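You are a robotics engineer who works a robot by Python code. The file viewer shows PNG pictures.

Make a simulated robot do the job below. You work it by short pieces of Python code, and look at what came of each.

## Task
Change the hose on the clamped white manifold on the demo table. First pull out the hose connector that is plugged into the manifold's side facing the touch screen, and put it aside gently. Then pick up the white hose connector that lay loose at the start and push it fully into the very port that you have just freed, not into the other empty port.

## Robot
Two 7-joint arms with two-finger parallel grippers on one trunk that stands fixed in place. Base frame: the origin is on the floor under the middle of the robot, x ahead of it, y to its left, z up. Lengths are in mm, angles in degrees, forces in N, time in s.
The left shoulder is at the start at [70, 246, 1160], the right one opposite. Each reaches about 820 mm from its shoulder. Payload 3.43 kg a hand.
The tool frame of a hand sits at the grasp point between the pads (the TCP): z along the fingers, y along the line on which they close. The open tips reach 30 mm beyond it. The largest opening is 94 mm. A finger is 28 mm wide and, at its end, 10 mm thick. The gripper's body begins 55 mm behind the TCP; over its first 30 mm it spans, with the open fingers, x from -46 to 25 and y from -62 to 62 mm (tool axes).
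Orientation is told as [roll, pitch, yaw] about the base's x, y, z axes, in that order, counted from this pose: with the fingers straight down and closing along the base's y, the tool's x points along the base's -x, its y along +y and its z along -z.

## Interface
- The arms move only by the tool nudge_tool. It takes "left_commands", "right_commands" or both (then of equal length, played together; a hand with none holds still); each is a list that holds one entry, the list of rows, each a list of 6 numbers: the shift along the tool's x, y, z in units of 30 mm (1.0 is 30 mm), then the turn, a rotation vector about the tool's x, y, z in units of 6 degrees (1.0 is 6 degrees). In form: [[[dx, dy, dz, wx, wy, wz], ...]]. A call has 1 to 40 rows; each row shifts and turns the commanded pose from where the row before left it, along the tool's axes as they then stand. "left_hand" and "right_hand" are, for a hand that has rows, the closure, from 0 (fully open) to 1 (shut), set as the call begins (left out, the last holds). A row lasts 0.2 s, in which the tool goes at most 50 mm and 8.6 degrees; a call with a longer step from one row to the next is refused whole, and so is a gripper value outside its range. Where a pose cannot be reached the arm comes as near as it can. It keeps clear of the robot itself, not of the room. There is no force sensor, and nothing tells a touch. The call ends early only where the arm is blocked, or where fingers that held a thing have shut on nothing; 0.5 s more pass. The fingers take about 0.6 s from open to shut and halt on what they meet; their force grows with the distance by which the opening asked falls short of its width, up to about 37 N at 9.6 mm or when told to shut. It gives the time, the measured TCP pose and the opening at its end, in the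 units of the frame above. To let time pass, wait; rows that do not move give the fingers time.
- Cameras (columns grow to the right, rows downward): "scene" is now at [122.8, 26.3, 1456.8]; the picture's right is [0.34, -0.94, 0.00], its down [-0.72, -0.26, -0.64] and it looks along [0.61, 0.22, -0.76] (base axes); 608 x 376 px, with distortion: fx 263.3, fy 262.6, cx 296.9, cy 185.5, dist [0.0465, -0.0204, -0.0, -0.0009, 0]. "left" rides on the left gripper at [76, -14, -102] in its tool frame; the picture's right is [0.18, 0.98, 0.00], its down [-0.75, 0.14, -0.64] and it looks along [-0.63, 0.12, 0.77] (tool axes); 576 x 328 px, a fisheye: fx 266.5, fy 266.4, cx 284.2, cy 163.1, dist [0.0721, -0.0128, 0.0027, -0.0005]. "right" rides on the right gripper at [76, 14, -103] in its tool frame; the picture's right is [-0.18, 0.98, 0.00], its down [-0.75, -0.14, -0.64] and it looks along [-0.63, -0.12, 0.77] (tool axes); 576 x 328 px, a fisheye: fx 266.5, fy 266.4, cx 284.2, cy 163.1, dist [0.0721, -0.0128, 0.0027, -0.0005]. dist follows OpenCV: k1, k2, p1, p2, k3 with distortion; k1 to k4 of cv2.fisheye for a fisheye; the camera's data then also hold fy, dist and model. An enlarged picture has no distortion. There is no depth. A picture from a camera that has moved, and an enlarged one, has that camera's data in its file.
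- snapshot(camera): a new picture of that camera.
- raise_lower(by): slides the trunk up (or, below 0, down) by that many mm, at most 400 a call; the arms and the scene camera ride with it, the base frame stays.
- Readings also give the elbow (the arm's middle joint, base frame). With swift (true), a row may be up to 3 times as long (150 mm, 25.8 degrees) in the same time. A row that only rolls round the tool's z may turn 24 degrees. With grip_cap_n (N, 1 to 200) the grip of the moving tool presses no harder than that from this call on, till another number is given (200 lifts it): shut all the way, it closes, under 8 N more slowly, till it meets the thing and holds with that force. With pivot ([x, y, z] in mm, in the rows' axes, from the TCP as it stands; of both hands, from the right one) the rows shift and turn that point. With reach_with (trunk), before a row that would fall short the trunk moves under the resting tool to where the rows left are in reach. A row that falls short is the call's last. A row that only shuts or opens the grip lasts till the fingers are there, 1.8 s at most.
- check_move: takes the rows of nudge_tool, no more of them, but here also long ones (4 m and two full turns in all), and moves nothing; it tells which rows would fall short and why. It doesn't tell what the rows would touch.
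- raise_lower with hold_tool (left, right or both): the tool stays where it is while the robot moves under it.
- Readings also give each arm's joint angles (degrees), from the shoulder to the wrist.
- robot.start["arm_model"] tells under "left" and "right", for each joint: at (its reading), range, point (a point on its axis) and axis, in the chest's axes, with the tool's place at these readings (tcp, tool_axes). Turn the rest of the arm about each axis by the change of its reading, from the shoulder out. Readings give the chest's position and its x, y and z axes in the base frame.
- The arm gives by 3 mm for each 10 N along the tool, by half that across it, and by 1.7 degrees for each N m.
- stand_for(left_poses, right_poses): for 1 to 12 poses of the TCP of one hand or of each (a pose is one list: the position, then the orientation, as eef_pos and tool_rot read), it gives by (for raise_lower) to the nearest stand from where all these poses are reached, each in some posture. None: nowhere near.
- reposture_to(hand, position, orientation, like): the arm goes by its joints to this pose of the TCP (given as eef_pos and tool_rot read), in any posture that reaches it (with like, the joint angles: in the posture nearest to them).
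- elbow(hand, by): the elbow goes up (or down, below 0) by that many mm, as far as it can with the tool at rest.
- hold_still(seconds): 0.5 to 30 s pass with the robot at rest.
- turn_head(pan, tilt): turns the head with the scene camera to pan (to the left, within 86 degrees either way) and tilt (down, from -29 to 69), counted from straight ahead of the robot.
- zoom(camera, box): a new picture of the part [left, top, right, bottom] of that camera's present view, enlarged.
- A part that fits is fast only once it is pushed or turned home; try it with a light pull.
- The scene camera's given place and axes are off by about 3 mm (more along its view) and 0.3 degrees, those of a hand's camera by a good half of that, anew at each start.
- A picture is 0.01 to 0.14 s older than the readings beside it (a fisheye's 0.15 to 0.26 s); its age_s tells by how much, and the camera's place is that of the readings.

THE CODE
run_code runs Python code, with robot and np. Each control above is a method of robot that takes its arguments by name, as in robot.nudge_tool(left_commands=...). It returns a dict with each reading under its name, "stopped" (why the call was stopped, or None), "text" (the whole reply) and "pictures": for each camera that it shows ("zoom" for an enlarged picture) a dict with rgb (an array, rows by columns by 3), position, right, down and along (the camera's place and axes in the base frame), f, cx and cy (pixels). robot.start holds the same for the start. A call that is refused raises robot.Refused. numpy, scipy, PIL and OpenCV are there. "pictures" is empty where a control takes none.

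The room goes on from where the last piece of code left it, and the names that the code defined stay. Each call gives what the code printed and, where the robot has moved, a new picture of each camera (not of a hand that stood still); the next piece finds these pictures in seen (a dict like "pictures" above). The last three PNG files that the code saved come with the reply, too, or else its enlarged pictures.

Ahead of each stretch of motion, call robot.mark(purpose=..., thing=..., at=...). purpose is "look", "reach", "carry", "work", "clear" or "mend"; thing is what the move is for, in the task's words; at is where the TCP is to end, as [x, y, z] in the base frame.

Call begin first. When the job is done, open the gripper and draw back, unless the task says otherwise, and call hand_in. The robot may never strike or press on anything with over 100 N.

Request:
begin()

```text
The code runs in /workdir/runs/start0.
time: 0.0
left_eef_pos: [307.5, 474.9, 1228.8]
left_tool_rot: [0.1, -0.1, 0.0]
left_opening: 94.0
left_joint angles: [169.6, -16.7, -58.6, 107.3, 47.9, -98.5, -31.0]
left_elbow: [137.5, 185.3, 1439.4]
right_eef_pos: [354.8, 56.1, 1282.4]
right_tool_rot: [0.2, 0.1, -0.1]
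right_opening: 94.1
right_joint angles: [146.8, 6.4, 79.1, 79.2, 104.2, 121.6, -150.3]
right_elbow: [233.4, -250.0, 1402.2]
trunk travel left (down, up): [-740.0, 100.0]
chest position: [0.3, -0.1, 1159.7]
chest axes: [[1.0, 0.0, -0.0001], [0.0, 1.0, -0.0001], [0.0001, 0.0001, 1.0]]
head pan, tilt: [19.8, 49.9]
at 0 s; pictures: scene, right, left
```

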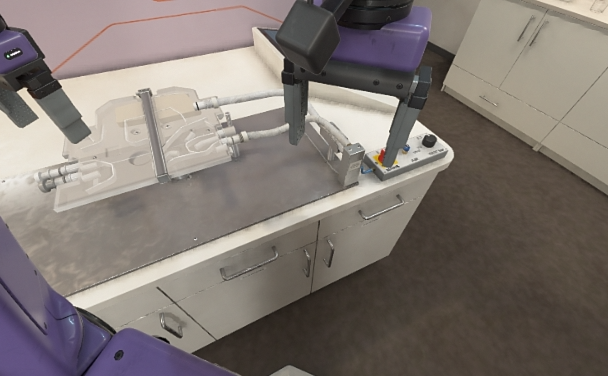

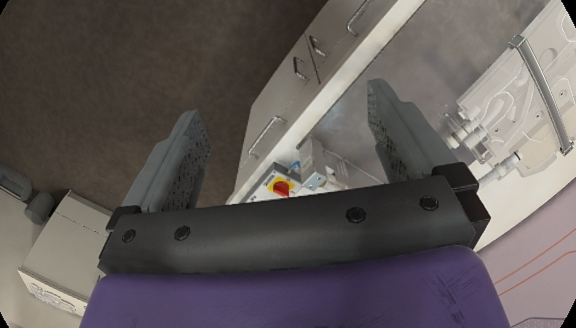

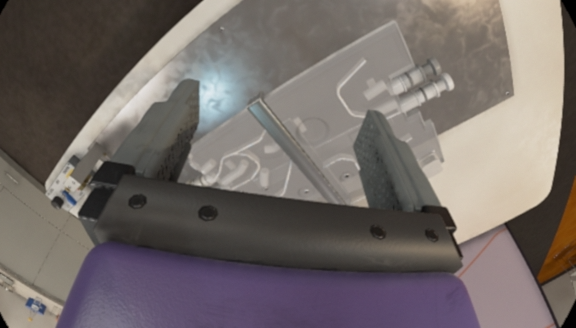

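```python
from PIL import Image
print(robot.start.keys())
print(robot.start['arm_model'])
for k,v in robot.start['pictures'].items():
    print(k,{a:b for a,b in v.items() if a!='rgb'})
z=robot.zoom(camera='scene',box=[140,60,320,180])
print({a:b for a,b in z['pictures']['zoom'].items() if a!='rgb'}, z['pictures']['zoom']['rgb'].shape)
z2=robot.zoom(camera='scene',box=[0,60,240,240])
z3=robot.zoom(camera='scene',box=[240,60,480,240])
```

```text
dict_keys(['stopped', 'text', 'time', 'left_eef_pos', 'left_tool_rot', 'left_opening', 'left_joint angles', 'left_elbow', 'right_eef_pos', 'right_tool_rot', 'right_opening', 'right_joint angles', 'right_elbow', 'trunk travel left (down, up)', 'chest position', 'chest axes', 'head pan, tilt', 'pictures', 'arm_model'])
{'left': {'at': [169.6, -16.74, -58.65, 107.26, 47.88, -98.46, -30.98], 'range': [[-66.0, 170.0], [-23.0, 147.0], [-147.0, 147.0], [2.0, 144.0], [-164.0, 164.0], [-164.0, 164.0], [-172.0, 172.0]], 'point': [[69.9, 176.9, 0.1], [69.9, 246.1, 0.1], [84.9, 221.1, 81.9], [136.4, 186.9, 277.2], [197.6, 278.7, 290.4], [306.7, 475.8, 259.1], [306.8, 475.8, 204.1]], 'axis': [[0.0, -1.0, -0.0001], [-0.9836, 0.0, 0.1804], [-0.1728, 0.2882, -0.9418], [-0.8129, 0.4982, 0.3016], [-0.4799, -0.8664, 0.1378], [0.444, -0.7437, 0.4997], [-0.0014, -0.0015, 1.0]], 'slides': [False, False, False, False, False, False, False], 'tcp': [307.0, 476.0, 69.1], 'tool_axes': [[-1.0, 0.0014, -0.0014], [0.0014, 1.0, 0.0015], [0.0014, 0.0015, -1.0]]}, 'right': {'at': [146.81, 6.43, 79.08, 79.22, 104.16, 121.62, -150.34], 'range': [[-66.0, 170.0], [-23.0, 147.0], [-147.0, 147.0], [2.0, 144.0], [-164.0, 164.0], [-164.0, 164.0], [-172.0, 172.0]], 'point': [[69.9, -177.2, 0.1], [69.9, -246.4, 0.0], [117.1, -256.2, 72.3], [233.8, -249.9, 240.5], [282.4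, -158.3, 280.2], [354.4, 55.0, 313.0], [354.3, 55.1, 258.0]], 'axis': [[0.0, -1.0, -0.0001], [0.8369, 0.0001, -0.5473], [0.5439, -0.112, 0.8317], [-0.8102, 0.1882, 0.5552], [0.3166, 0.9375, 0.1442], [-0.4275, 0.7545, -0.498], [-0.0017, 0.0019, -1.0]], 'slides': [False, False, False, False, False, False, False], 'tcp': [354.1, 55.3, 123.0], 'tool_axes': [[-1.0, 0.0026, 0.0017], [0.0026, 1.0, 0.0019], [-0.0017, 0.0019, -1.0]]}}
scene {'position': array([ 122.8,   26.3, 1456.8]), 'right': array([ 3.381e-01, -9.411e-01,  1.000e-04]), 'down': array([-0.7195, -0.2586, -0.6446]), 'along': array([ 0.6067,  0.2179, -0.7645]), 'f': 263.3, 'cx': 296.9, 'cy': 185.5, 'fy': 262.6, 'dist': array([ 0.0465, -0.0204, -0.    , -0.0009,  0.    ]), 'model': 'radial', 'age_s': 0.026}
right {'position': array([ 278.3,   68.5, 1385. ]), 'right': array([0.1875, 0.9822, 0.0018]), 'down': array([ 0.7538, -0.145 ,  0.641 ]), 'along': array([ 0.6298, -0.1189, -0.7676]), 'f': 266.5, 'cx': 284.2, 'cy': 163.1, 'fy': 266.4, 'dist': array([ 0.0721, -0.0128,  0.0027, -0.0005]), 'model': 'fisheye', 'age_s': 0.163}
left {'position': array([ 230. ,  461.9, 1331.2]), 'right': array([-0.1831,  0.9831,  0.0016]), 'down': array([0.7533, 0.1392, 0.6428]), 'along': array([ 0.6317,  0.1189, -0.7661]), 'f': 266.5, 'cx': 284.2, 'cy': 163.1, 'fy': 266.4, 'dist': array([ 0.0721, -0.0128,  0.0027, -0.0005]), 'model': 'fisheye', 'age_s': 0.205}
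{'position': array([ 122.8,   26.3, 1456.8]), 'right': array([ 3.381e-01, -9.411e-01,  1.000e-04]), 'down': array([-0.7195, -0.2586, -0.6446]), 'along': array([ 0.6067,  0.2179, -0.7645]), 'f': 834.5, 'cx': 512.1, 'cy': 394.9, 'age_s': 0.026} (378, 608, 3)
at 0 s; pictures: 002_zoom.png, 003_zoom.png, 004_zoom.png
```

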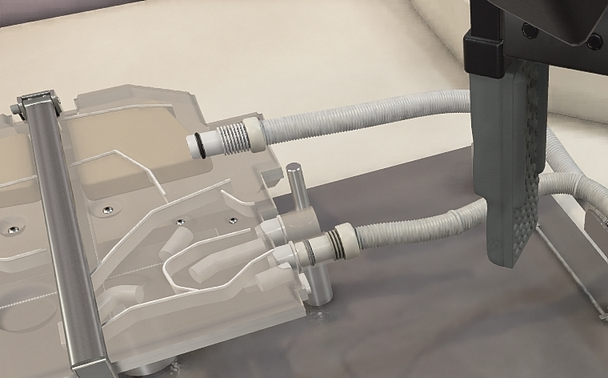

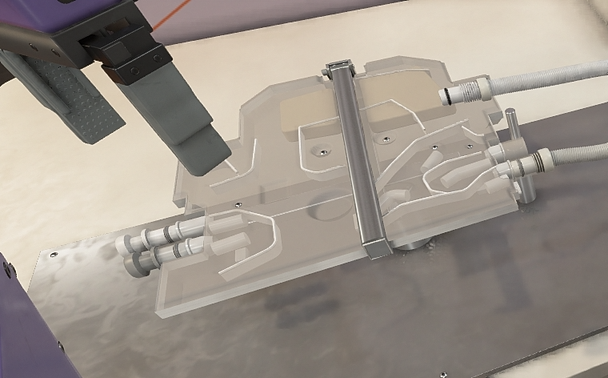

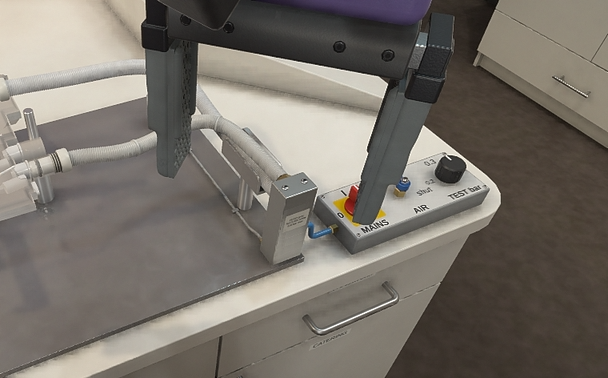

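```python
z=robot.zoom(camera='scene',box=[185,85,285,165]); Z1=z['pictures']['zoom']
z=robot.zoom(camera='right',box=[420,80,560,200]); Z2=z['pictures']['zoom']
z=robot.zoom(camera='right',box=[240,100,400,220]); Z3=z['pictures']['zoom']
for Z in (Z1,Z2,Z3): print({a:b for a,b in Z.items() if a!='rgb'}, Z['rgb'].shape)
```

```text
{'position': array([ 122.8,   26.3, 1456.8]), 'right': array([ 3.381e-01, -9.411e-01,  1.000e-04]), 'down': array([-0.7195, -0.2586, -0.6446]), 'along': array([ 0.6067,  0.2179, -0.7645]), 'f': 1246.6, 'cx': 594.2, 'cy': 473.8, 'age_s': 0.026} (378, 608, 3)
{'position': array([ 278.3,   68.5, 1385. ]), 'right': array([0.1875, 0.9822, 0.0018]), 'down': array([ 0.7538, -0.145 ,  0.641 ]), 'along': array([ 0.6298, -0.1189, -0.7676]), 'f': 576.9, 'cx': -316.6, 'cy': 364.6, 'age_s': 0.163} (576, 576, 3)
{'position': array([ 278.3,   68.5, 1385. ]), 'right': array([0.1875, 0.9822, 0.0018]), 'down': array([ 0.7538, -0.145 ,  0.641 ]), 'along': array([ 0.6298, -0.1189, -0.7676]), 'f': 908.2, 'cx': 153.8, 'cy': 299.4, 'age_s': 0.163} (576, 576, 3)
at 0 s; pictures: 005_zoom.png, 006_zoom.png, 007_zoom.png
```

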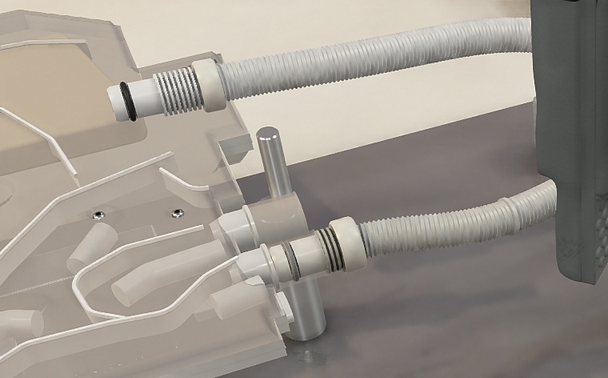

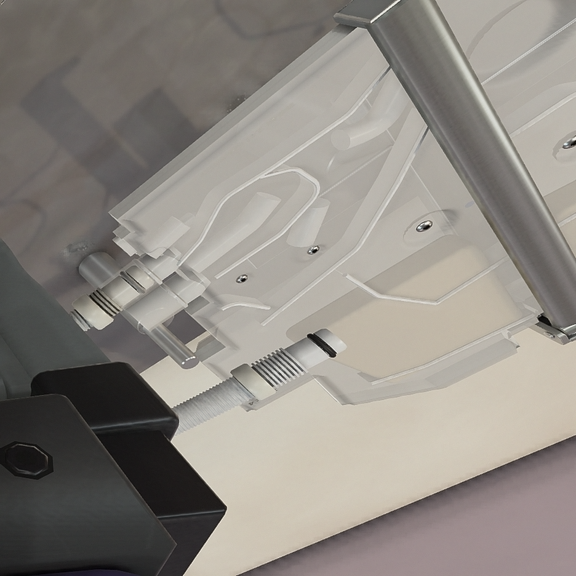

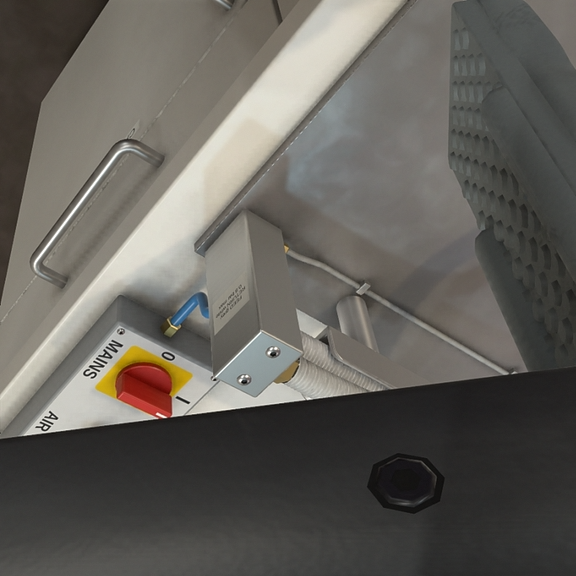

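```python
z=robot.zoom(camera='left',box=[20,120,160,240]); Z4=z['pictures']['zoom']
z=robot.zoom(camera='left',box=[330,10,530,170]); Z5=z['pictures']['zoom']
z=robot.zoom(camera='scene',box=[280,90,380,200]); Z6=z['pictures']['zoom']
for Z in (Z4,Z5,Z6): print({a:b for a,b in Z.items() if a!='rgb'}, Z['rgb'].shape)
```

```text
{'position': array([ 230. ,  461.9, 1331.2]), 'right': array([-0.1831,  0.9831,  0.0016]), 'down': array([0.7533, 0.1392, 0.6428]), 'along': array([ 0.6317,  0.1189, -0.7661]), 'f': 625.0, 'cx': 885.2, 'cy': 229.4, 'age_s': 0.205} (576, 576, 3)
{'position': array([ 230. ,  461.9, 1331.2]), 'right': array([-0.1831,  0.9831,  0.0016]), 'down': array([0.7533, 0.1392, 0.6428]), 'along': array([ 0.6317,  0.1189, -0.7661]), 'f': 474.7, 'cx': -82.4, 'cy': 484.8, 'age_s': 0.205} (576, 576, 3)
{'position': array([ 122.8,   26.3, 1456.8]), 'right': array([ 3.381e-01, -9.411e-01,  1.000e-04]), 'down': array([-0.7195, -0.2586, -0.6446]), 'along': array([ 0.6067,  0.2179, -0.7645]), 'f': 905.9, 'cx': 190.6, 'cy': 327.4, 'age_s': 0.026} (378, 608, 3)
at 0 s; pictures: 008_zoom.png, 009_zoom.png, 010_zoom.png
```

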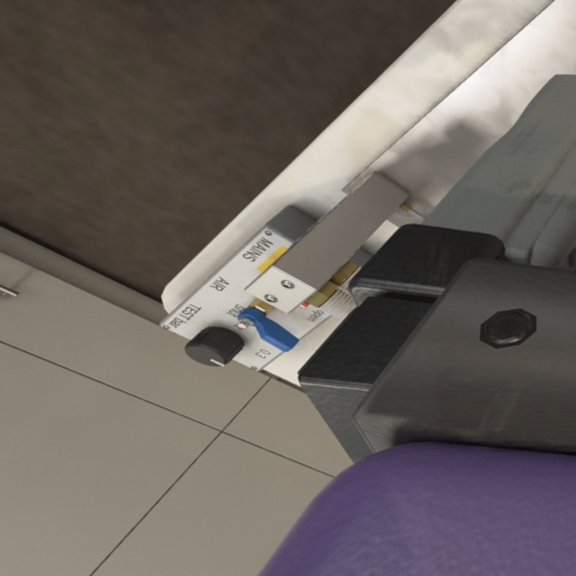

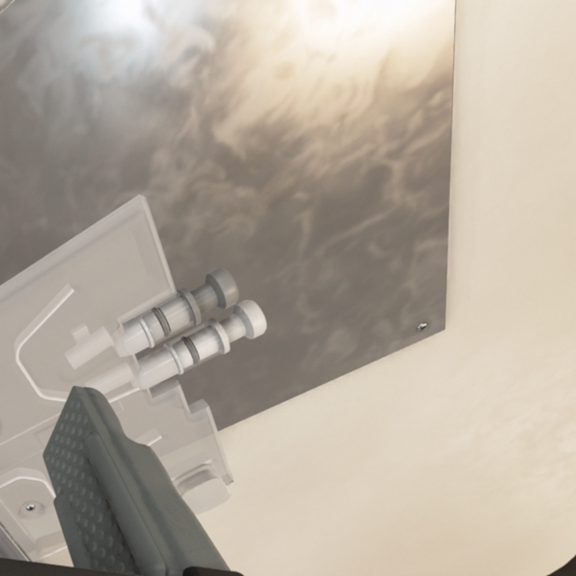

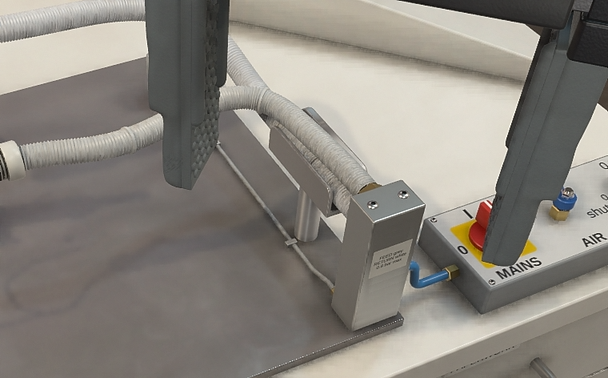

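```python
import cv2
from scipy.spatial.transform import Rotation as Rot
np.set_printoptions(precision=2,suppress=True)
def axes(P): return np.array([P['right'],P['down'],P['along']],float).T
def ray(P,u,v):
    fx=P['f'];fy=P.get('fy',fx)
    K=np.array([[fx,0,P['cx']],[0,fy,P['cy']],[0,0,1.]])
    m=P.get('model')
    pt=np.array([[[u,v]]],float)
    if m=='fisheye': x,y=cv2.fisheye.undistortPoints(pt,K,np.array(P['dist'],float))[0,0]
    elif m=='radial': x,y=cv2.undistortPoints(pt,K,np.array(P['dist'],float))[0,0]
    else: x,y=(u-P['cx'])/fx,(v-P['cy'])/fy
    d=axes(P)@np.array([x,y,1.]); return np.array(P['position'],float),d/np.linalg.norm(d)
def proj(P,X):
    X=np.atleast_2d(np.array(X,float))
    c=(X-P['position'])@np.linalg.inv(axes(P)).T
    fx=P['f'];fy=P.get('fy',fx)
    K=np.array([[fx,0,P['cx']],[0,fy,P['cy']],[0,0,1.]])
    m=P.get('model')
    if m=='fisheye': r=cv2.fisheye.projectPoints(c[:,None,:],np.zeros(3),np.zeros(3),K,np.array(P['dist'],float))[0][:,0]
    elif m=='radial': r=cv2.projectPoints(c,np.zeros(3),np.zeros(3),K,np.array(P['dist'],float))[0][:,0]
    else: r=np.c_[fx*c[:,0]/c[:,2]+P['cx'],fy*c[:,1]/c[:,2]+P['cy']]
    return r if len(r)>1 else r[0]
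def tri(*obs):
    A=np.zeros((3,3));b=np.zeros(3);rs=[]
    for P,u,v in obs:
        o,d=ray(P,u,v);M=np.eye(3)-np.outer(d,d);A+=M;b+=M@o;rs.append((o,M))
    X=np.linalg.solve(A,b)
    return X,np.array([np.linalg.norm(M@(X-o)) for o,M in rs])
def onz(P,u,v,z):
    o,d=ray(P,u,v);return o+d*(z-o[2])/d[2]
for n,a,b in [('l oring',(128,101),(322,346)),('l collar',(211,84),(251,382)),('l tip',(113,103),(337,340)),('p collar',(350,243),(91,313)),('p oring',(290,260),(135,283)),('post',(267,133),(190,363)),('s1',(178,212),(241,279)),('s2',(98,214),(313,250))]:
    print(n,*tri((Z1,*a),(Z2,*b)))
for n,a,b in [('blk s1',(372,204),(273,352)),('blk s2',(403,194),(244,379)),('plate corner',(402,317),(196,247))]:
    print(n,*tri((Z6,*a),(Z3,*b)))
S0=robot.start['pictures']
```

```text
l oring [ 663.64  529.64 1012.24] [0.1 0.1]
l collar [ 695.98  489.32 1012.95] [0.44 0.44]
l tip [ 656.17  534.94 1014.64] [0.45 0.45]
p collar [620.27 358.29 980.02] [0.54 0.54]
p oring [593.97 384.31 981.12] [0.17 0.17]
post [ 668.8   435.34 1006.97] [0.38 0.38]
s1 [596.69 456.8  993.74] [0.82 0.82]
s2 [579.06 500.06 993.69] [0.9 0.9]
blk s1 [650.82  69.93 994.74] [0.69 0.69]
blk s2 [669.71  50.26 994.87] [0.56 0.56]
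plate corner [654.27  27.38 876.8 ] [0.14 0.14]
at 0 s; pictures: none, as the robot has not moved
```

```python
Z7=robot.zoom(camera='left',box=[170,80,330,220])['pictures']['zoom']
Z8=robot.zoom(camera='scene',box=[110,80,250,200])['pictures']['zoom']
Z9=robot.zoom(camera='right',box=[440,10,576,170])['pictures']['zoom']
```

```text
at 0 s; pictures: 011_zoom.png, 012_zoom.png, 013_zoom.png
```

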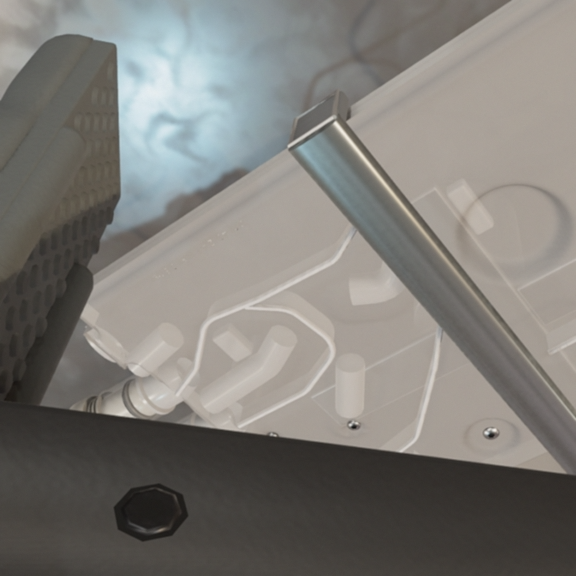

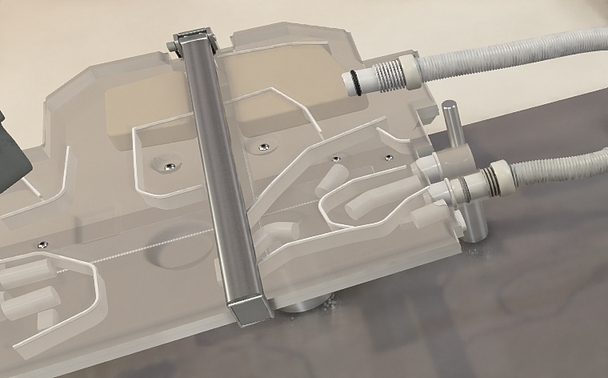

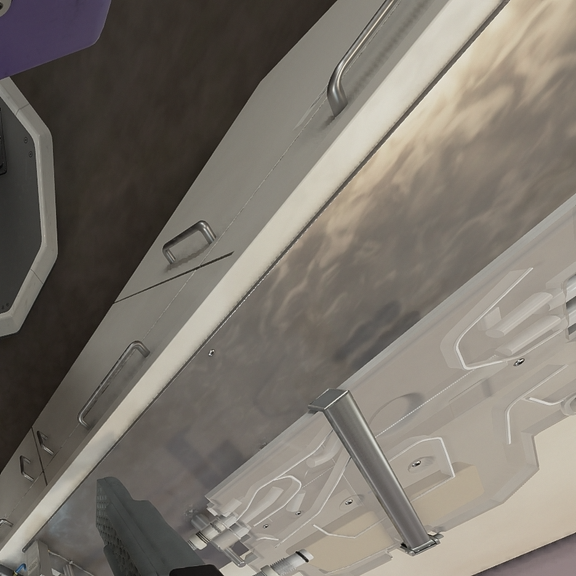

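```python
print('s2',*tri((Z7,353,425),(Z1,98,214),(Z2,313,250)))
print('s2 LS',*tri((Z7,353,425),(Z1,98,214)))
print('s3',*tri((Z7,491,433),(Z8,263.5,147),(Z2,424,227)))
print('s3 RS',*tri((Z8,263.5,147),(Z2,424,227)))
print('p oring',*tri((Z7,132,397),(Z1,290,260),(Z2,135,283)))
print('bar c1',*tri((Z7,289,147),(Z8,263,295),(Z2,367,25)))
print('bar c2',*tri((Z7,336,119),(Z8,229,304)))
# manifold front edge and plate edges
for z in (975,):
    a=onz(Z8,10,363,z);b=onz(Z8,460,238,z);print(a,b,np.degrees(np.arctan2(*(b-a)[[1,0]])))
    a=onz(Z7,92,285,z);b=onz(Z7,540,0,z);print(a,b,np.degrees(np.arctan2(*(a-b)[[1,0]])))
a=onz(S0['scene'],70,296,877);b=onz(S0['scene'],358,184,877);print(a,b,np.degrees(np.arctan2(*(b-a)[[1,0]])))
a=onz(Z8,246,299,1010);b=onz(Z8,195,42,1010);print(a,b,np.degrees(np.arctan2(*(b-a)[[1,0]])))
```

```text
s2 [572.07 492.41 999.75] [2.59 1.93 1.57]
s2 LS [ 569.48  491.83 1001.47] [1.98 1.98]
s3 [568.77 566.82 995.63] [2.56 1.42 2.04]
s3 RS [578.21 579.4  986.54] [0.19 0.19]
p oring [583.23 375.83 990.58] [3.62 1.07 2.72]
bar c1 [ 412.1   444.29 1005.91] [2.25 1.62 1.82]
bar c2 [ 394.03  460.88 1008.82] [1.32 1.32]
[313.66 607.09 975.  ] [542.88 361.17 975.  ] -47.013203156286565
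[519.73 353.89 975.  ] [344.5  533.42 975.  ] -45.69566953809185
[138.69 534.19 877.  ] [647.97  27.35 877.  ] -44.86212088607505
[ 403.05  451.78 1010.  ] [ 672.9   722.26 1010.  ] 45.066829765641465
at 0 s; pictures: none, as the robot has not moved
```

```python
ZA=robot.zoom(camera='scene',box=[215,118,265,150])['pictures']['zoom']
ZB=robot.zoom(camera='scene',box=[188,88,238,120])['pictures']['zoom']
ZC=robot.zoom(camera='right',box=[440,105,530,185])['pictures']['zoom']
for Z in (ZA,ZB,ZC): print(Z['f'],Z['cx'],Z['cy'])
```

```text
3103.7 970.9 794.6
3111.7 1285.1 1145.3
983.6 -633.9 378.0
at 0 s; pictures: 014_zoom.png, 015_zoom.png, 016_zoom.png
```

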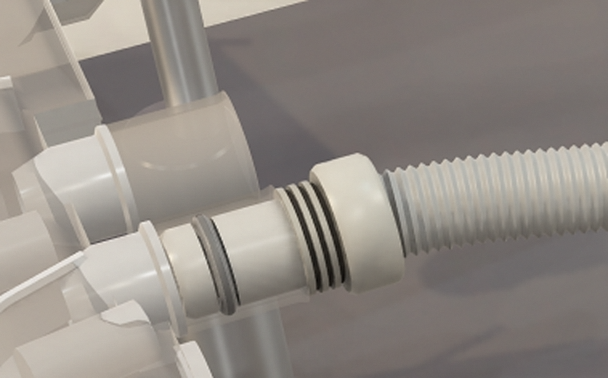

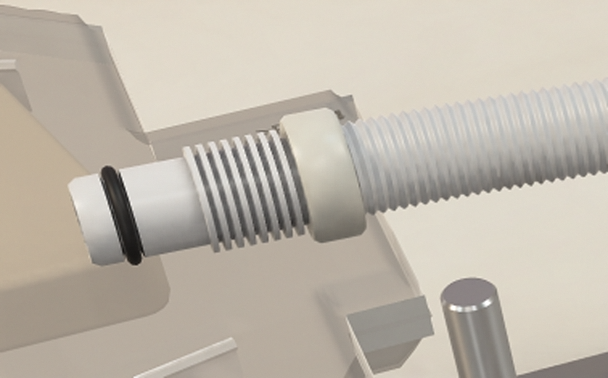

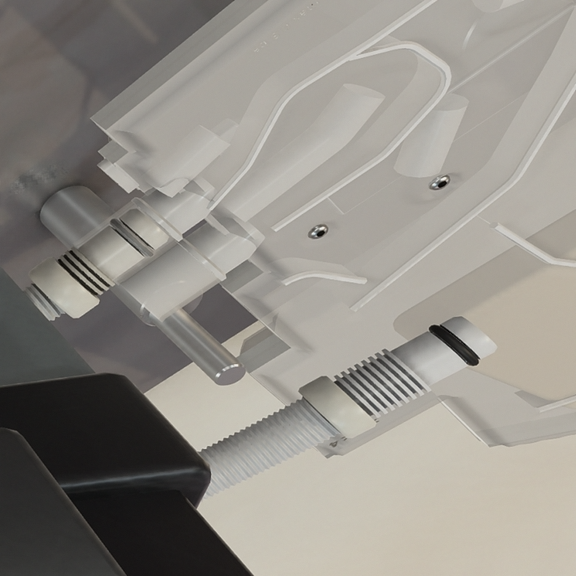

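```python
U=np.array([1,-1,0])/2**.5;V=np.array([1,1,0])/2**.5;W=np.array([0,0,1.])
T=np.array([U,V,W]).T
def uvz(X): return np.array(X)@T
def xyz(*a): return T@np.array(a if len(a)==3 else a[0],float)
for z in (983,990):
  print('z',z)
  for n,p in [('flange',(163,280)),('oring',(217,265)),('mouth',(291,243)),('collar0',(333,230)),('collar1',(385,217)),('e flange',(112,182)),('e mouth',(238,147))]:
    print(n,uvz(onz(ZA,*p,z)))
  for n,p in [('flange',(160,218)),('oring',(134,235)),('collar0',(74,280)),('collar1',(48,298)),('e flange',(203,258)),('e mouth',(135,305))]:
    print(' R',n,uvz(onz(ZC,*p,z)))
for z in (1013,1020):
  print('z',z)
  for n,p in [('tip',(82,222)),('oring',(122,215)),('ribs0',(201,199)),('collar0',(297,180)),('collar1',(347,171))]:
    print(n,uvz(onz(ZB,*p,z)))
  for n,p in [('tip',(478,333)),('oring',(454,345)),('ribs0',(408,370)),('collar0',(353,398)),('collar1',(325,412))]:
    print(' R',n,uvz(onz(ZC,*p,z)))
R0=np.diag([-1.,1,-1])
def Rm(rpy): return Rot.from_euler('xyz',rpy,degrees=True).as_matrix()@R0
def rpy(R): return Rot.from_matrix(R@R0.T).as_euler('xyz',degrees=True)
print(Rm([0,0,-45]), Rm([0,-15,-45]),Rm([10,0,-45]))
for r,p in [(0,0),(0,-15),(0,-25),(5,-15),(10,0),(10,-10),(10,-20),(15,0)]:
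    R=Rm([r,p,-50]);pos=np.array([688,483,1019])-18*R[:,2]
    print(r,p,robot.stand_for(left_poses=[list(pos)+[r,p,-50]])['text'])
```

```text
z 983
flange [135.6  688.08 983.  ]
oring [148.46 687.91 983.  ]
mouth [166.43 688.17 983.  ]
collar0 [176.79 688.5  983.  ]
collar1 [189.39 687.82 983.  ]
e flange [134.35 728.13 983.  ]
e mouth [165.5  728.17 983.  ]
 R flange [135.63 688.05 983.  ]
 R oring [147.56 686.99 983.  ]
 R collar0 [178.21 687.64 983.  ]
 R collar1 [191.64 687.09 983.  ]
 R e flange [135.85 727.32 983.  ]
 R e mouth [169.58 727.31 983.  ]
z 990
flange [134.61 679.47 990.  ]
oring [147.27 679.3  990.  ]
mouth [164.97 679.56 990.  ]
collar0 [175.19 679.88 990.  ]
collar1 [187.6  679.21 990.  ]
e flange [133.38 718.93 990.  ]
e mouth [164.06 718.97 990.  ]
 R flange [135.86 680.34 990.  ]
 R oring [147.57 679.3  990.  ]
 R collar0 [177.69 679.94 990.  ]
 R collar1 [190.89 679.4  990.  ]
 R e flange [136.07 718.93 990.  ]
 R e mouth [169.21 718.91 990.  ]
z 1013
tip [  85.19  843.31 1013.  ]
oring [  94.83  842.14 1013.  ]
ribs0 [ 114.22  840.76 1013.  ]
collar0 [ 138.04  838.87 1013.  ]
collar1 [ 150.48  837.48 1013.  ]
 R tip [  85.22  842.64 1013.  ]
 R oring [  94.74  841.48 1013.  ]
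 R ribs0 [ 114.09  840.63 1013.  ]
 R collar0 [ 137.73  838.19 1013.  ]
 R collar1 [ 150.13  836.71 1013.  ]
z 1020
tip [  84.92  831.68 1020.  ]
oring [  94.41  830.52 1020.  ]
ribs0 [ 113.49  829.17 1020.  ]
collar0 [ 136.94  827.31 1020.  ]
collar1 [ 149.18  825.93 1020.  ]
 R tip [  86.41  831.4  1020.  ]
 R oring [  95.75  830.26 1020.  ]
 R ribs0 [ 114.73  829.43 1020.  ]
 R collar0 [ 137.93  827.03 1020.  ]
 R collar1 [ 150.09  825.58 1020.  ]
[[-0.71  0.71  0.  ]
 [ 0.71  0.71  0.  ]
 [ 0.    0.   -1.  ]] [[-0.68  0.71  0.18]
 [ 0.68  0.71 -0.18]
 [-0.26  0.   -0.97]] [[-0.71  0.7   0.12]
 [ 0.71  0.7   0.12]
 [-0.    0.17 -0.98]]
0 0 by: None
0 -15 by: None
0 -25 by: None
5 -15 by: None
10 0 by: None
10 -10 by: None
10 -20 by: None
15 0 by: None
at 0 s; pictures: scene
```

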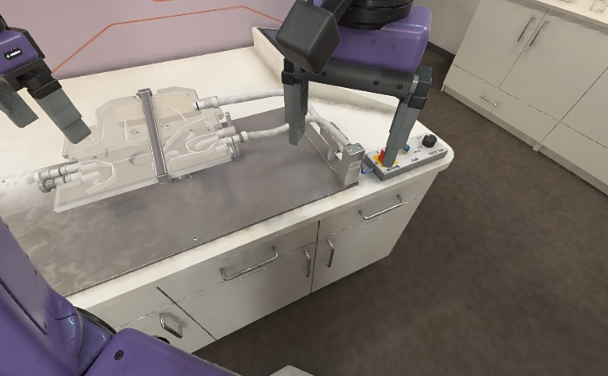

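```python
from scipy.optimize import least_squares
AM=robot.start['arm_model']
def fk(q,arm='left',chest=np.array([0.3,-0.1,1159.7])):
    m=AM[arm];R=np.eye(3);t=np.zeros(3);pts=[]
    for i in range(7):
        a=np.array(m['axis'][i]);a=a/np.linalg.norm(a);p=np.array(m['point'][i])
        pts.append(R@p+t+chest)
        Ri=Rot.from_rotvec(a*np.radians(q[i]-m['at'][i])).as_matrix()
        t=R@(p-Ri@p)+t;R=R@Ri
    return R@np.array(m['tcp'])+t+chest,R@np.array(m['tool_axes']).T,np.array(pts)
q0=np.array(AM['left']['at'])
for e in (2,10,20,30,40,60,107):
    q=q0.copy();q[3]=e;p,R,pts=fk(q);print(e,np.linalg.norm(pts[5]-pts[1]))
print(np.linalg.norm(pts[5]-p))
sh=np.array([70,246,1160.])
for name,c,dd in (('loose',xyz(143,823,1021),18),('plug',xyz(185,679,990),15)):
  print(name,c)
  for r in (0,10,15,20,25,30):
    s=''
    for pch in (0,-10,-20,-30,-40):
        R=Rm([r,pch,-48]);w=c-(190+dd)*R[:,2]
        s+=f' {np.linalg.norm(w-sh):.0f}'
    print(r,s)
```

```text
2 625.0097916972479
10 626.8784933435003
20 624.9418631854867
30 618.2736852250646
40 606.9255183139497
60 570.5762685573382
107 420.47504636440635
190.00034210495522
loose [ 683.07  480.83 1021.  ]
0  660 648 637 628 621
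10  626 614 602 593 586
15  610 597 585 576 569
20  593 580 569 560 553
25  577 565 553 544 537
30  562 550 539 529 523
plug [610.94 349.31 990.  ]
0  552 534 518 505 496
10  522 503 487 473 463
15  507 488 472 458 447
20  493 474 457 443 433
25  479 460 444 430 420
30  466 448 432 418 408
at 0 s; pictures: none, as the robot has not moved
```

```python
for r,p in [(10,-20),(10,-30),(15,0),(15,-10),(15,-20),(20,0),(20,-10),(25,0),(30,0)]:
    R=Rm([r,p,-50]);pos=xyz(143,823,1021)-18*R[:,2]
    print(r,p,round(np.linalg.norm(pos-190*R[:,2]-sh)),robot.stand_for(left_poses=[list(pos)+[r,p,-50]])['text'])
def row_between(p0,Ra,p1,Rb):
    return list(Ra.T@(p1-p0)/30)+list(Rot.from_matrix(Ra.T@Rb).as_rotvec(degrees=True)/6)
p0=np.array(robot.start['left_eef_pos']);Ra=Rm(robot.start['left_tool_rot'])
for r,p in [(0,-40),(5,-25),(10,-10),(10,-20),(15,0),(20,0)]:
    R=Rm([r,p,-50]);pos=xyz(143,823,1021)-18*R[:,2]
    print(r,p,robot.check_move(left_commands=[[row_between(p0,Ra,pos,R)]])['text'])
```

```text
10 -20 604 by: None
10 -30 596 by: None
15 0 609 by: None
15 -10 597 by: None
15 -20 587 by: 0.0
20 0 592 by: 0.0
20 -10 581 by: 0.0
25 0 576 by: 0.0
30 0 561 by: 0.0
0 -40 every row is in reach
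5 -25 every row is in reach
10 -10 every row is in reach
10 -20 every row is in reach
15 0 every row is in reach
20 0 every row is in reach
at 0 s; pictures: scene
```

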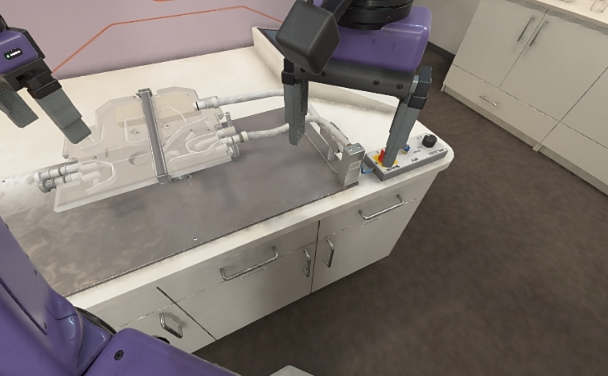

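```python
from scipy.spatial.transform import Slerp
st={'p':np.array(robot.start['left_eef_pos'],float),'R':Rm(robot.start['left_tool_rot'])}
def plan(wps,vmax=35,wmax=6,n=None,smooth=0,start=None):
    s0=start or (st['p'],st['R'])
    P=[s0[0]]+[np.array(w[0],float) for w in wps];Rs=Rot.from_matrix([s0[1]]+[w[1] for w in wps])
    seg=[max(np.linalg.norm(P[i+1]-P[i])/vmax,np.degrees((Rs[i].inv()*Rs[i+1]).magnitude())/wmax,1e-3) for i in range(len(wps))]
    S=np.r_[0,np.cumsum(seg)]
    if n is None: n=max(2,int(np.ceil(S[-1]*1.25))+1)
    t=(np.arange(n)+.5)/n;vel=np.minimum(1,np.minimum(t,1-t)/0.2);s=np.cumsum(vel)/vel.sum()*S[-1]
    P=np.array(P);sl=Slerp(S,Rs);poses=[]
    for x in s:
        x=min(x,S[-1]);h=min(smooth,x,S[-1]-x);xs=np.linspace(x-h,x+h,9)
        p=np.array([np.interp(xs,S,P[:,k]).mean() for k in range(3)])
        poses.append((p,sl(x).as_matrix()))
    rows=[];a=s0
    for b in poses: rows.append([float(v) for v in row_between(*a,*b)]);a=b
    return rows,poses
def report(r):
    global last
    last=r
    print('t',r['time'],'stopped',r['stopped'],'pos',r['left_eef_pos'],'uvz',uvz(r['left_eef_pos']),'rot',r['left_tool_rot'],'open',r['left_opening'])
    print('  cmd-meas uvz',uvz(st['p']-r['left_eef_pos']),'cmd rot',rpy(st['R']),'q',r['left_joint angles'],'elbow',r['left_elbow'],'chest',r['chest position'])
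def go(wps,hand=None,cap=None,**kw):
    rows,poses=plan(wps,**kw)
    a={'left_commands':[rows]}
    if hand is not None:a['left_hand']=hand
    if cap is not None:a['grip_cap_n']=cap
    r=robot.nudge_tool(**a);st['p'],st['R']=poses[-1];report(r);return r
def chk(wps,**kw):
    rows,poses=plan(wps,**kw);t=robot.check_move(left_commands=[rows])['text'];print(len(rows),t);return t
Rg=Rm([0,0,-45]);pre=xyz(188,679,1075)
if 'every row' in chk([(pre,Rg)],vmax=42):
    robot.mark(purpose='reach',thing='plugged hose connector',at=[float(v) for v in pre])
    r=go([(pre,Rg)],hand=0.4,vmax=42)
```

```text
12 every row is in reach
t 3.1 stopped None pos [613.7, 346.8, 1074.1] uvz [ 188.73  679.18 1074.1 ] rot [-0.1, 0.1, -45.1] open 56.0
  cmd-meas uvz [-0.73 -0.18  0.9 ] cmd rot [  0.   0. -45.] q [130.9, -6.6, -29.2, 63.7, 52.8, -88.5, -42.6] elbow [304.9, 226.8, 1330.3] chest [0.3, -0.1, 1160.0]
at 3 s; pictures: scene, left
```

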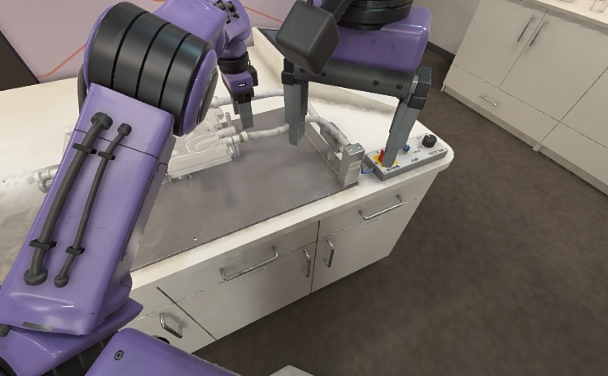

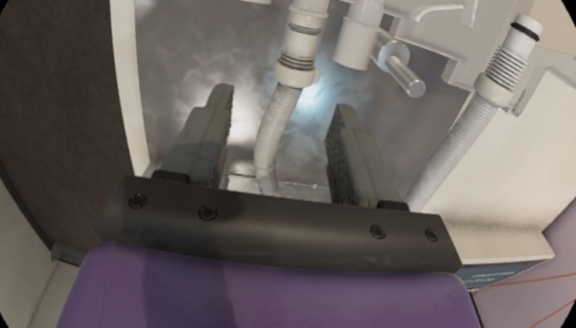

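```python
L1=seen['left']
ZD=robot.zoom(camera='left',box=[260,0,390,130])['pictures']['zoom']
ZE=robot.zoom(camera='left',box=[440,0,570,130])['pictures']['zoom']
ZF=robot.zoom(camera='left',box=[400,180,570,328])['pictures']['zoom']
print(uvz(ZD['position']))
```

```text
[ 112.15  663.97 1177.3 ]
at 3 s; pictures: 045_zoom.png, 046_zoom.png, 047_zoom.png
```

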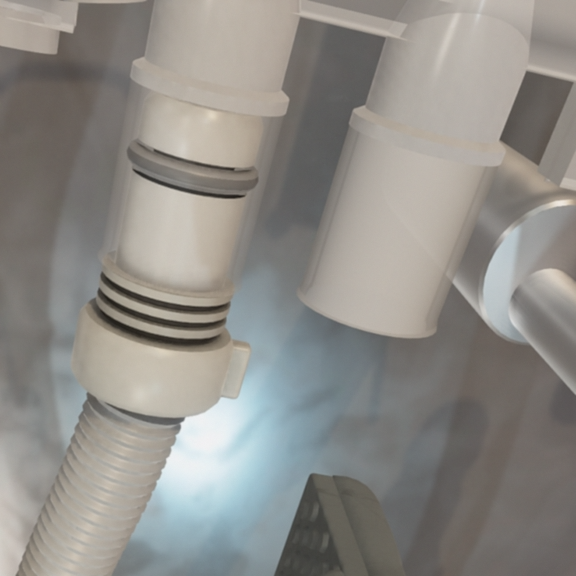

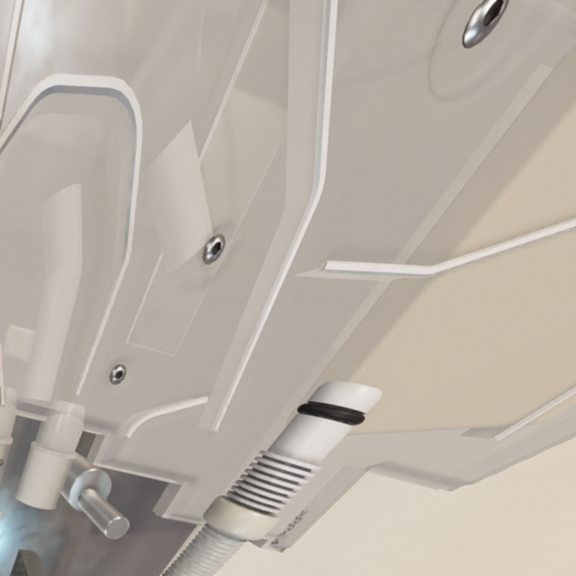

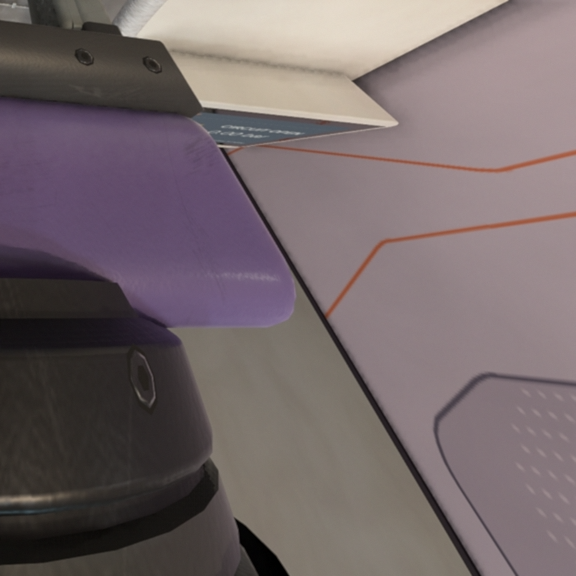

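```python
def tu(n,*o):
    X,e=tri(*o);print(n,uvz(X),e);return uvz(X)
tu('flange',(ZD,210,87),(ZA,163,280))
tu('oring',(ZD,193,166.5),(ZA,217,265))
tu('oring R',(ZD,193,166.5),(ZC,134,235))
tu('oring L0',(ZD,193,166.5),(Z7,132,397))
tu('mouth',(ZD,169,275),(ZA,291,243))
tu('collar',(ZD,153,358),(ZA,357,223))
tu('e flange',(ZD,427,135),(ZA,112,182))
tu('e mouth',(ZD,367,312),(ZA,238,147))
tu('s2',(ZE,214,249),(Z1,98,214));tu('s2',(ZE,214,249),(Z7,353,425));tu('s2',(ZE,214,249),(ZC,440,182))
tu('s1',(ZE,118,374),(Z1,178,212));tu('s1',(ZE,118,374),(ZC,318,231))
tu('post',(ZE,118,528),(ZB,469,292));tu('post',(ZE,118,528),(ZC,231,375))
tu('l oring',(ZE,331,413),(ZB,122,215));tu('l oring',(ZE,331,413),(ZC,454,345))
tu('l collar',(ZE,241,518),(ZB,322,175));tu('l collar',(ZE,241,518),(ZC,339,405))
ZG=robot.zoom(camera='left',box=[470,10,550,115])['pictures']['zoom']
ZH=robot.zoom(camera='scene',box=[200,60,300,160])['pictures']['zoom']
ZI=robot.zoom(camera='left',box=[200,70,360,210])['pictures']['zoom']
```

```text
flange [134.99 685.09 985.41] [0.27 0.27]
oring [147.52 685.15 985.14] [0.56 0.56]
oring R [147.32 685.25 984.49] [0.25 0.25]
oring L0 [149.42 682.57 981.43] [3.48 3.48]
mouth [165.69 684.98 985.52] [0.21 0.21]
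collar [181.8  685.37 985.43] [0.32 0.32]
e flange [134.22 723.33 986.69] [0.38 0.38]
e mouth [164.84 723.63 986.47] [0.05 0.05]
s2 [  56.3   753.96 1000.79] [0.58 0.58]
s2 [ 56.26 753.97 996.79] [1.6 1.6]
s2 [ 56.88 754.33 999.26] [0.46 0.46]
s1 [  98.01  736.67 1000.72] [0.22 0.22]
s1 [ 98.42 737.74 998.29] [0.83 0.83]
post [ 162.47  765.99 1017.58] [0.71 0.71]
post [ 163.52  767.93 1015.11] [1.04 1.04]
l oring [  94.32  828.78 1021.06] [0.02 0.02]
l oring [  95.05  829.17 1020.7 ] [0.79 0.79]
l collar [ 143.58  830.95 1017.53] [0.06 0.06]
l collar [ 143.92  832.39 1016.18] [0.01 0.01]
at 3 s; pictures: 048_zoom.png, 049_zoom.png, 050_zoom.png
```

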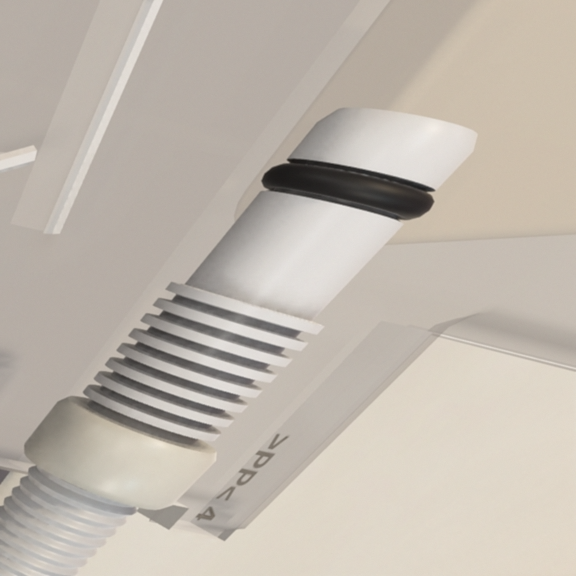

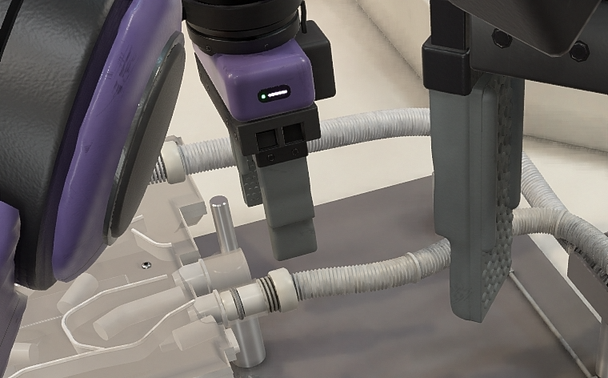

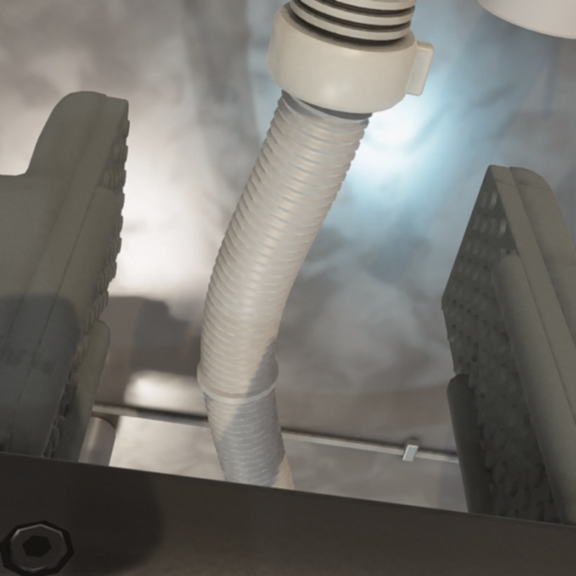

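```python
tu('ring',(ZI,238,378),(Z1,507,215))
tu('hose0',(ZI,325,108),(ZA,395,213))
pm=np.array(last['left_eef_pos']);Rmm=Rm(last['left_tool_rot'])
for x in (11,-11):
  for y in (-28,28): print(x,y,proj(ZI,pm+Rmm@np.array([x,y,30])))
for x in (11,-11):
  for y in (-38,): print(x,y,proj(ZH,pm+Rmm@np.array([x,y,30])))
for n,p,z in [('old a',(160,125),975),('old b',(222,97),975),('old c',(262,98),975),('old d',(300,125),975),('exit',(365,188),975),('guide post base',(308,238),880),('cable clip',(291,241),882),('cable',(220,148),882)]:
    print(n,uvz(onz(Z6,*p,z)))
tu('clip',(Z6,291,241),(ZI,411,451))
print('post base',uvz(onz(Z1,307,330,880)))
for p in [(230,80),(330,65),(430,43),(500,34),(530,36)]: print('new',uvz(onz(Z1,*p,1010)),uvz(onz(Z1,*p,990)))
ZJ=robot.zoom(camera='scene',box=[295,95,365,165])['pictures']['zoom']
ZK=robot.zoom(camera='left',box=[380,90,520,230])['pictures']['zoom']
```

```text
ring [278.66 675.96 980.84] [0.37 0.37]
hose0 [191.63 683.49 987.21] [0.72 0.72]
11 -28 [147.21 133.87]
11 28 [489.27 192.68]
-11 -28 [137.53 251.48]
-11 28 [450.8  300.45]
11 -38 [284.   261.11]
-11 -38 [315.82 252.32]
old a [314.53 689.36 975.  ]
old b [380.45 702.47 975.  ]
old c [411.8  686.07 975.  ]
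old d [423.08 638.2  975.  ]
exit [429.76 545.32 975.  ]
guide post base [417.43 595.98 880.  ]
cable clip [400.4  597.47 882.  ]
cable [401.12 742.84 882.  ]
clip [561.39 821.46 658.37] [32.17 32.17]
post base [155.26 741.51 880.  ]
new [ 158.74  843.17 1010.  ] [162.79 876.19 990.  ]
new [ 221.79  832.61 1010.  ] [228.66 865.17 990.  ]
new [ 289.6   829.75 1010.  ] [299.51 862.18 990.  ]
new [ 335.73  820.27 1010.  ] [347.7  852.27 990.  ]
new [ 352.86  809.46 1010.  ] [365.6  840.98 990.  ]
at 3 s; pictures: 051_zoom.png, 052_zoom.png
```

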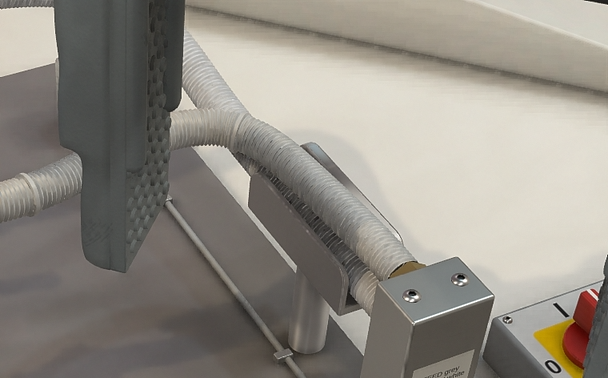

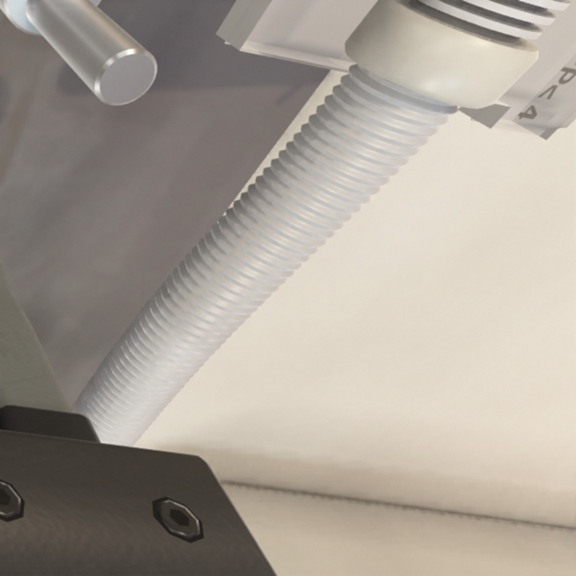

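```python
g=xyz(184.5,688,1000)
robot.mark(purpose='reach',thing='plugged hose connector',at=[float(v) for v in g])
r=go([(xyz(185,688,1035),Rg),(g,Rg)],vmax=22,smooth=0.6)
L2=r['pictures']['left']
ZL=robot.zoom(camera='left',box=[190,0,410,200])['pictures']['zoom']
ZM=robot.zoom(camera='scene',box=[215,110,275,150])['pictures']['zoom']
```

```text
t 4.8 stopped None pos [616.5, 357.7, 1000.6] uvz [ 183.    688.86 1000.6 ] rot [0.0, 0.1, -45.1] open 56.0
  cmd-meas uvz [ 1.5  -0.86 -0.6 ] cmd rot [  0.   0. -45.] q [123.9, -6.2, -29.9, 65.3, 52.7, -78.7, -49.0] elbow [324.3, 230.0, 1299.7] chest [0.5, -0.1, 1159.6]
Traceback (most recent call last):
  File "code15", line 4, in <module>
    L2=r['pictures']['left']
       ~~~~~~~~~~~~~^^^^^^^^
KeyError: 'left'
at 5 s; pictures: scene, left
```

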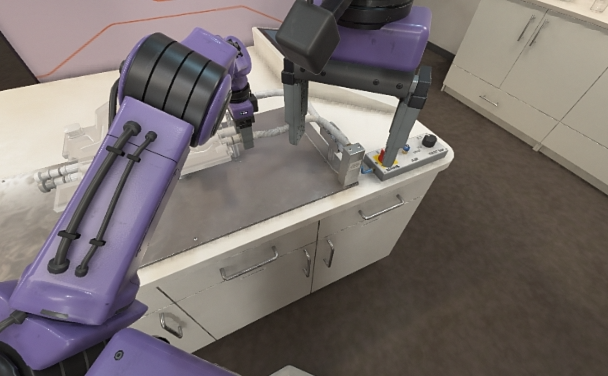

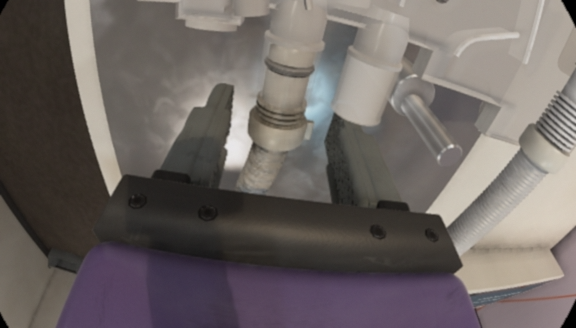

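```python
L2=seen['left'];r2=last
ZL=robot.zoom(camera='left',box=[200,0,400,200])['pictures']['zoom']
ZM=robot.zoom(camera='scene',box=[215,115,275,155])['pictures']['zoom']
ZN=robot.zoom(camera='left',box=[440,50,576,200])['pictures']['zoom']
print(uvz(ZL['position']),ZL['f'])
```

```text
[ 108.12  673.24 1103.6 ] 657.8
at 5 s; pictures: 055_zoom.png, 056_zoom.png, 057_zoom.png
```

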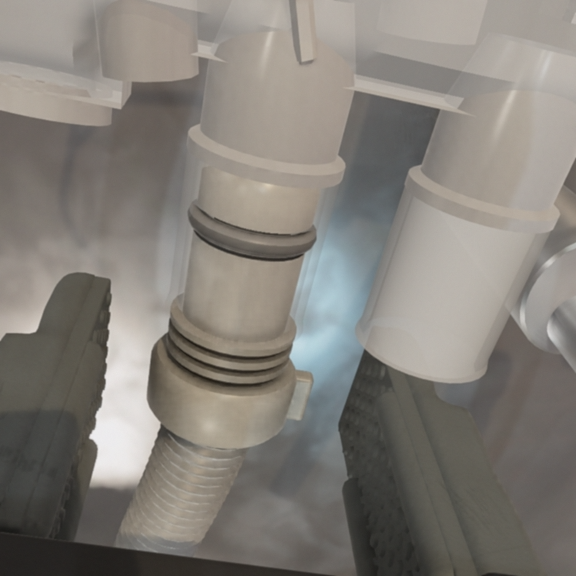

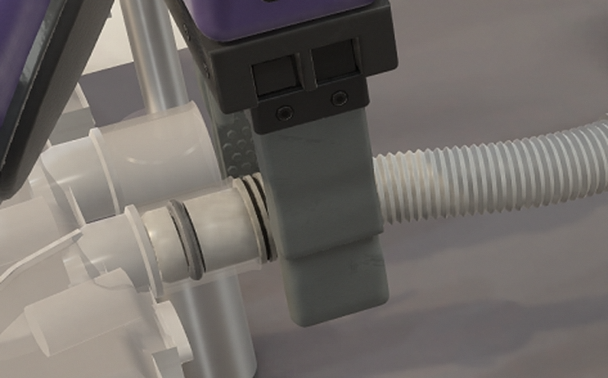

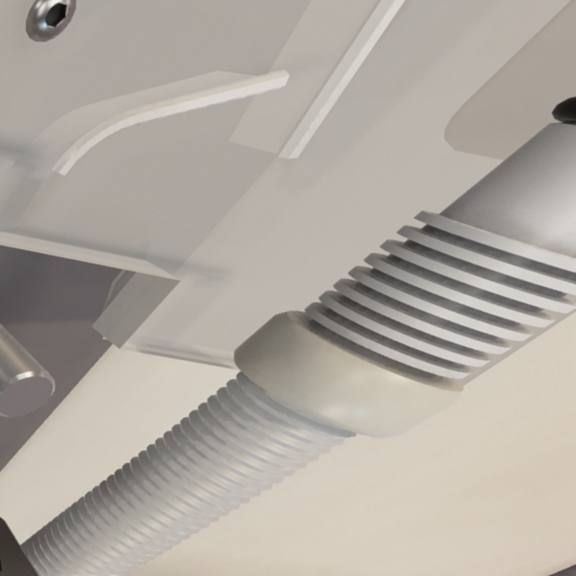

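```python
def circ(c,a,r,n=72):
    a=a/np.linalg.norm(a);e1=np.cross(a,W);e1/=np.linalg.norm(e1);e2=np.cross(a,e1)
    t=np.linspace(0,2*np.pi,n+1);return c+r*(np.outer(np.cos(t),e1)+np.outer(np.sin(t),e2))
def overlay(P,curves,name,s=1.5,cols=None):
    im=cv2.resize(np.ascontiguousarray(P['rgb']),None,fx=s,fy=s,interpolation=cv2.INTER_CUBIC)
    for i,c in enumerate(curves):
        q=(proj(P,c)+.5)*s-.5
        cv2.polylines(im,[np.round(q*16).astype(np.int32)],False,(cols[i] if cols else (255,0,0)),1,cv2.LINE_AA,4)
    Image.fromarray(im).save(name)
def fingers(r):
    pm=np.array(r['left_eef_pos']);R=Rm(r['left_tool_rot']);h=r['left_opening']/2;out=[]
    for s in (-1,1):
        out.append(pm+np.array([[14,s*h,-20],[14,s*h,30],[-14,s*h,30],[-14,s*(h+10),30],[14,s*(h+10),30],[14,s*h,30]])@R.T)
    return out
tu('oring',(ZL,252,224.5),(ZA,217,265));tu('flange',(ZL,266.5,152.5),(ZA,163,280))
tu('oring l',(ZL,188,211),(ZD,127,152));tu('oring r',(ZL,316,238),(ZD,259,181))
tu('s1',(ZN,52,17),(ZE,118,374));tu('post',(ZN,25,397),(ZK,128,78))
tu('tab',(ZL,313,375),(ZD,251,344));tu('efl r',(ZL,559,213),(ZD,504,151))
for z in (983,985,987):
    print(z,[ (uvz(onz(Z,*a,z))[:2],uvz(onz(Z,*b,z))[:2]) for Z,a,b in [(ZL,(188,211),(316,238)),(ZD,(127,152),(259,181))]])
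port=[circ(xyz(u,685.5,985),U,r_) for u,r_ in [(135,14.3),(147.5,12),(165.7,13.4),(177,15.3),(186,15.3)]]
overlay(ZL,port+fingers(r2),'a.png');overlay(ZM,port+fingers(r2),'b.png');overlay(ZD,port,'c.png')
```

```text
oring [147.47 683.41 986.49] [0.4 0.4]
flange [135.08 683.37 986.84] [0.02 0.02]
oring l [145.68 672.5  990.51] [0.52 0.52]
oring r [146.35 695.5  989.26] [0.99 0.99]
s1 [ 97.44 743.06 985.27] [0.91 0.91]
post [ 164.42  768.54 1011.78] [1.04 1.04]
tab [175.35 702.83 985.28] [0.88 0.88]
efl r [135.74 738.53 982.07] [0.97 0.97]
983 [(array([147.95, 671.94]), array([148.48, 695.66])), (array([147.24, 673.35]), array([147.44, 697.59]))]
985 [(array([147.29, 671.96]), array([147.81, 695.29])), (array([146.88, 673.26]), array([147.07, 697.24]))]
987 [(array([146.63, 671.98]), array([147.14, 694.92])), (array([146.52, 673.16]), array([146.71, 696.9 ]))]
at 5 s; pictures: a.png, b.png, c.png
```

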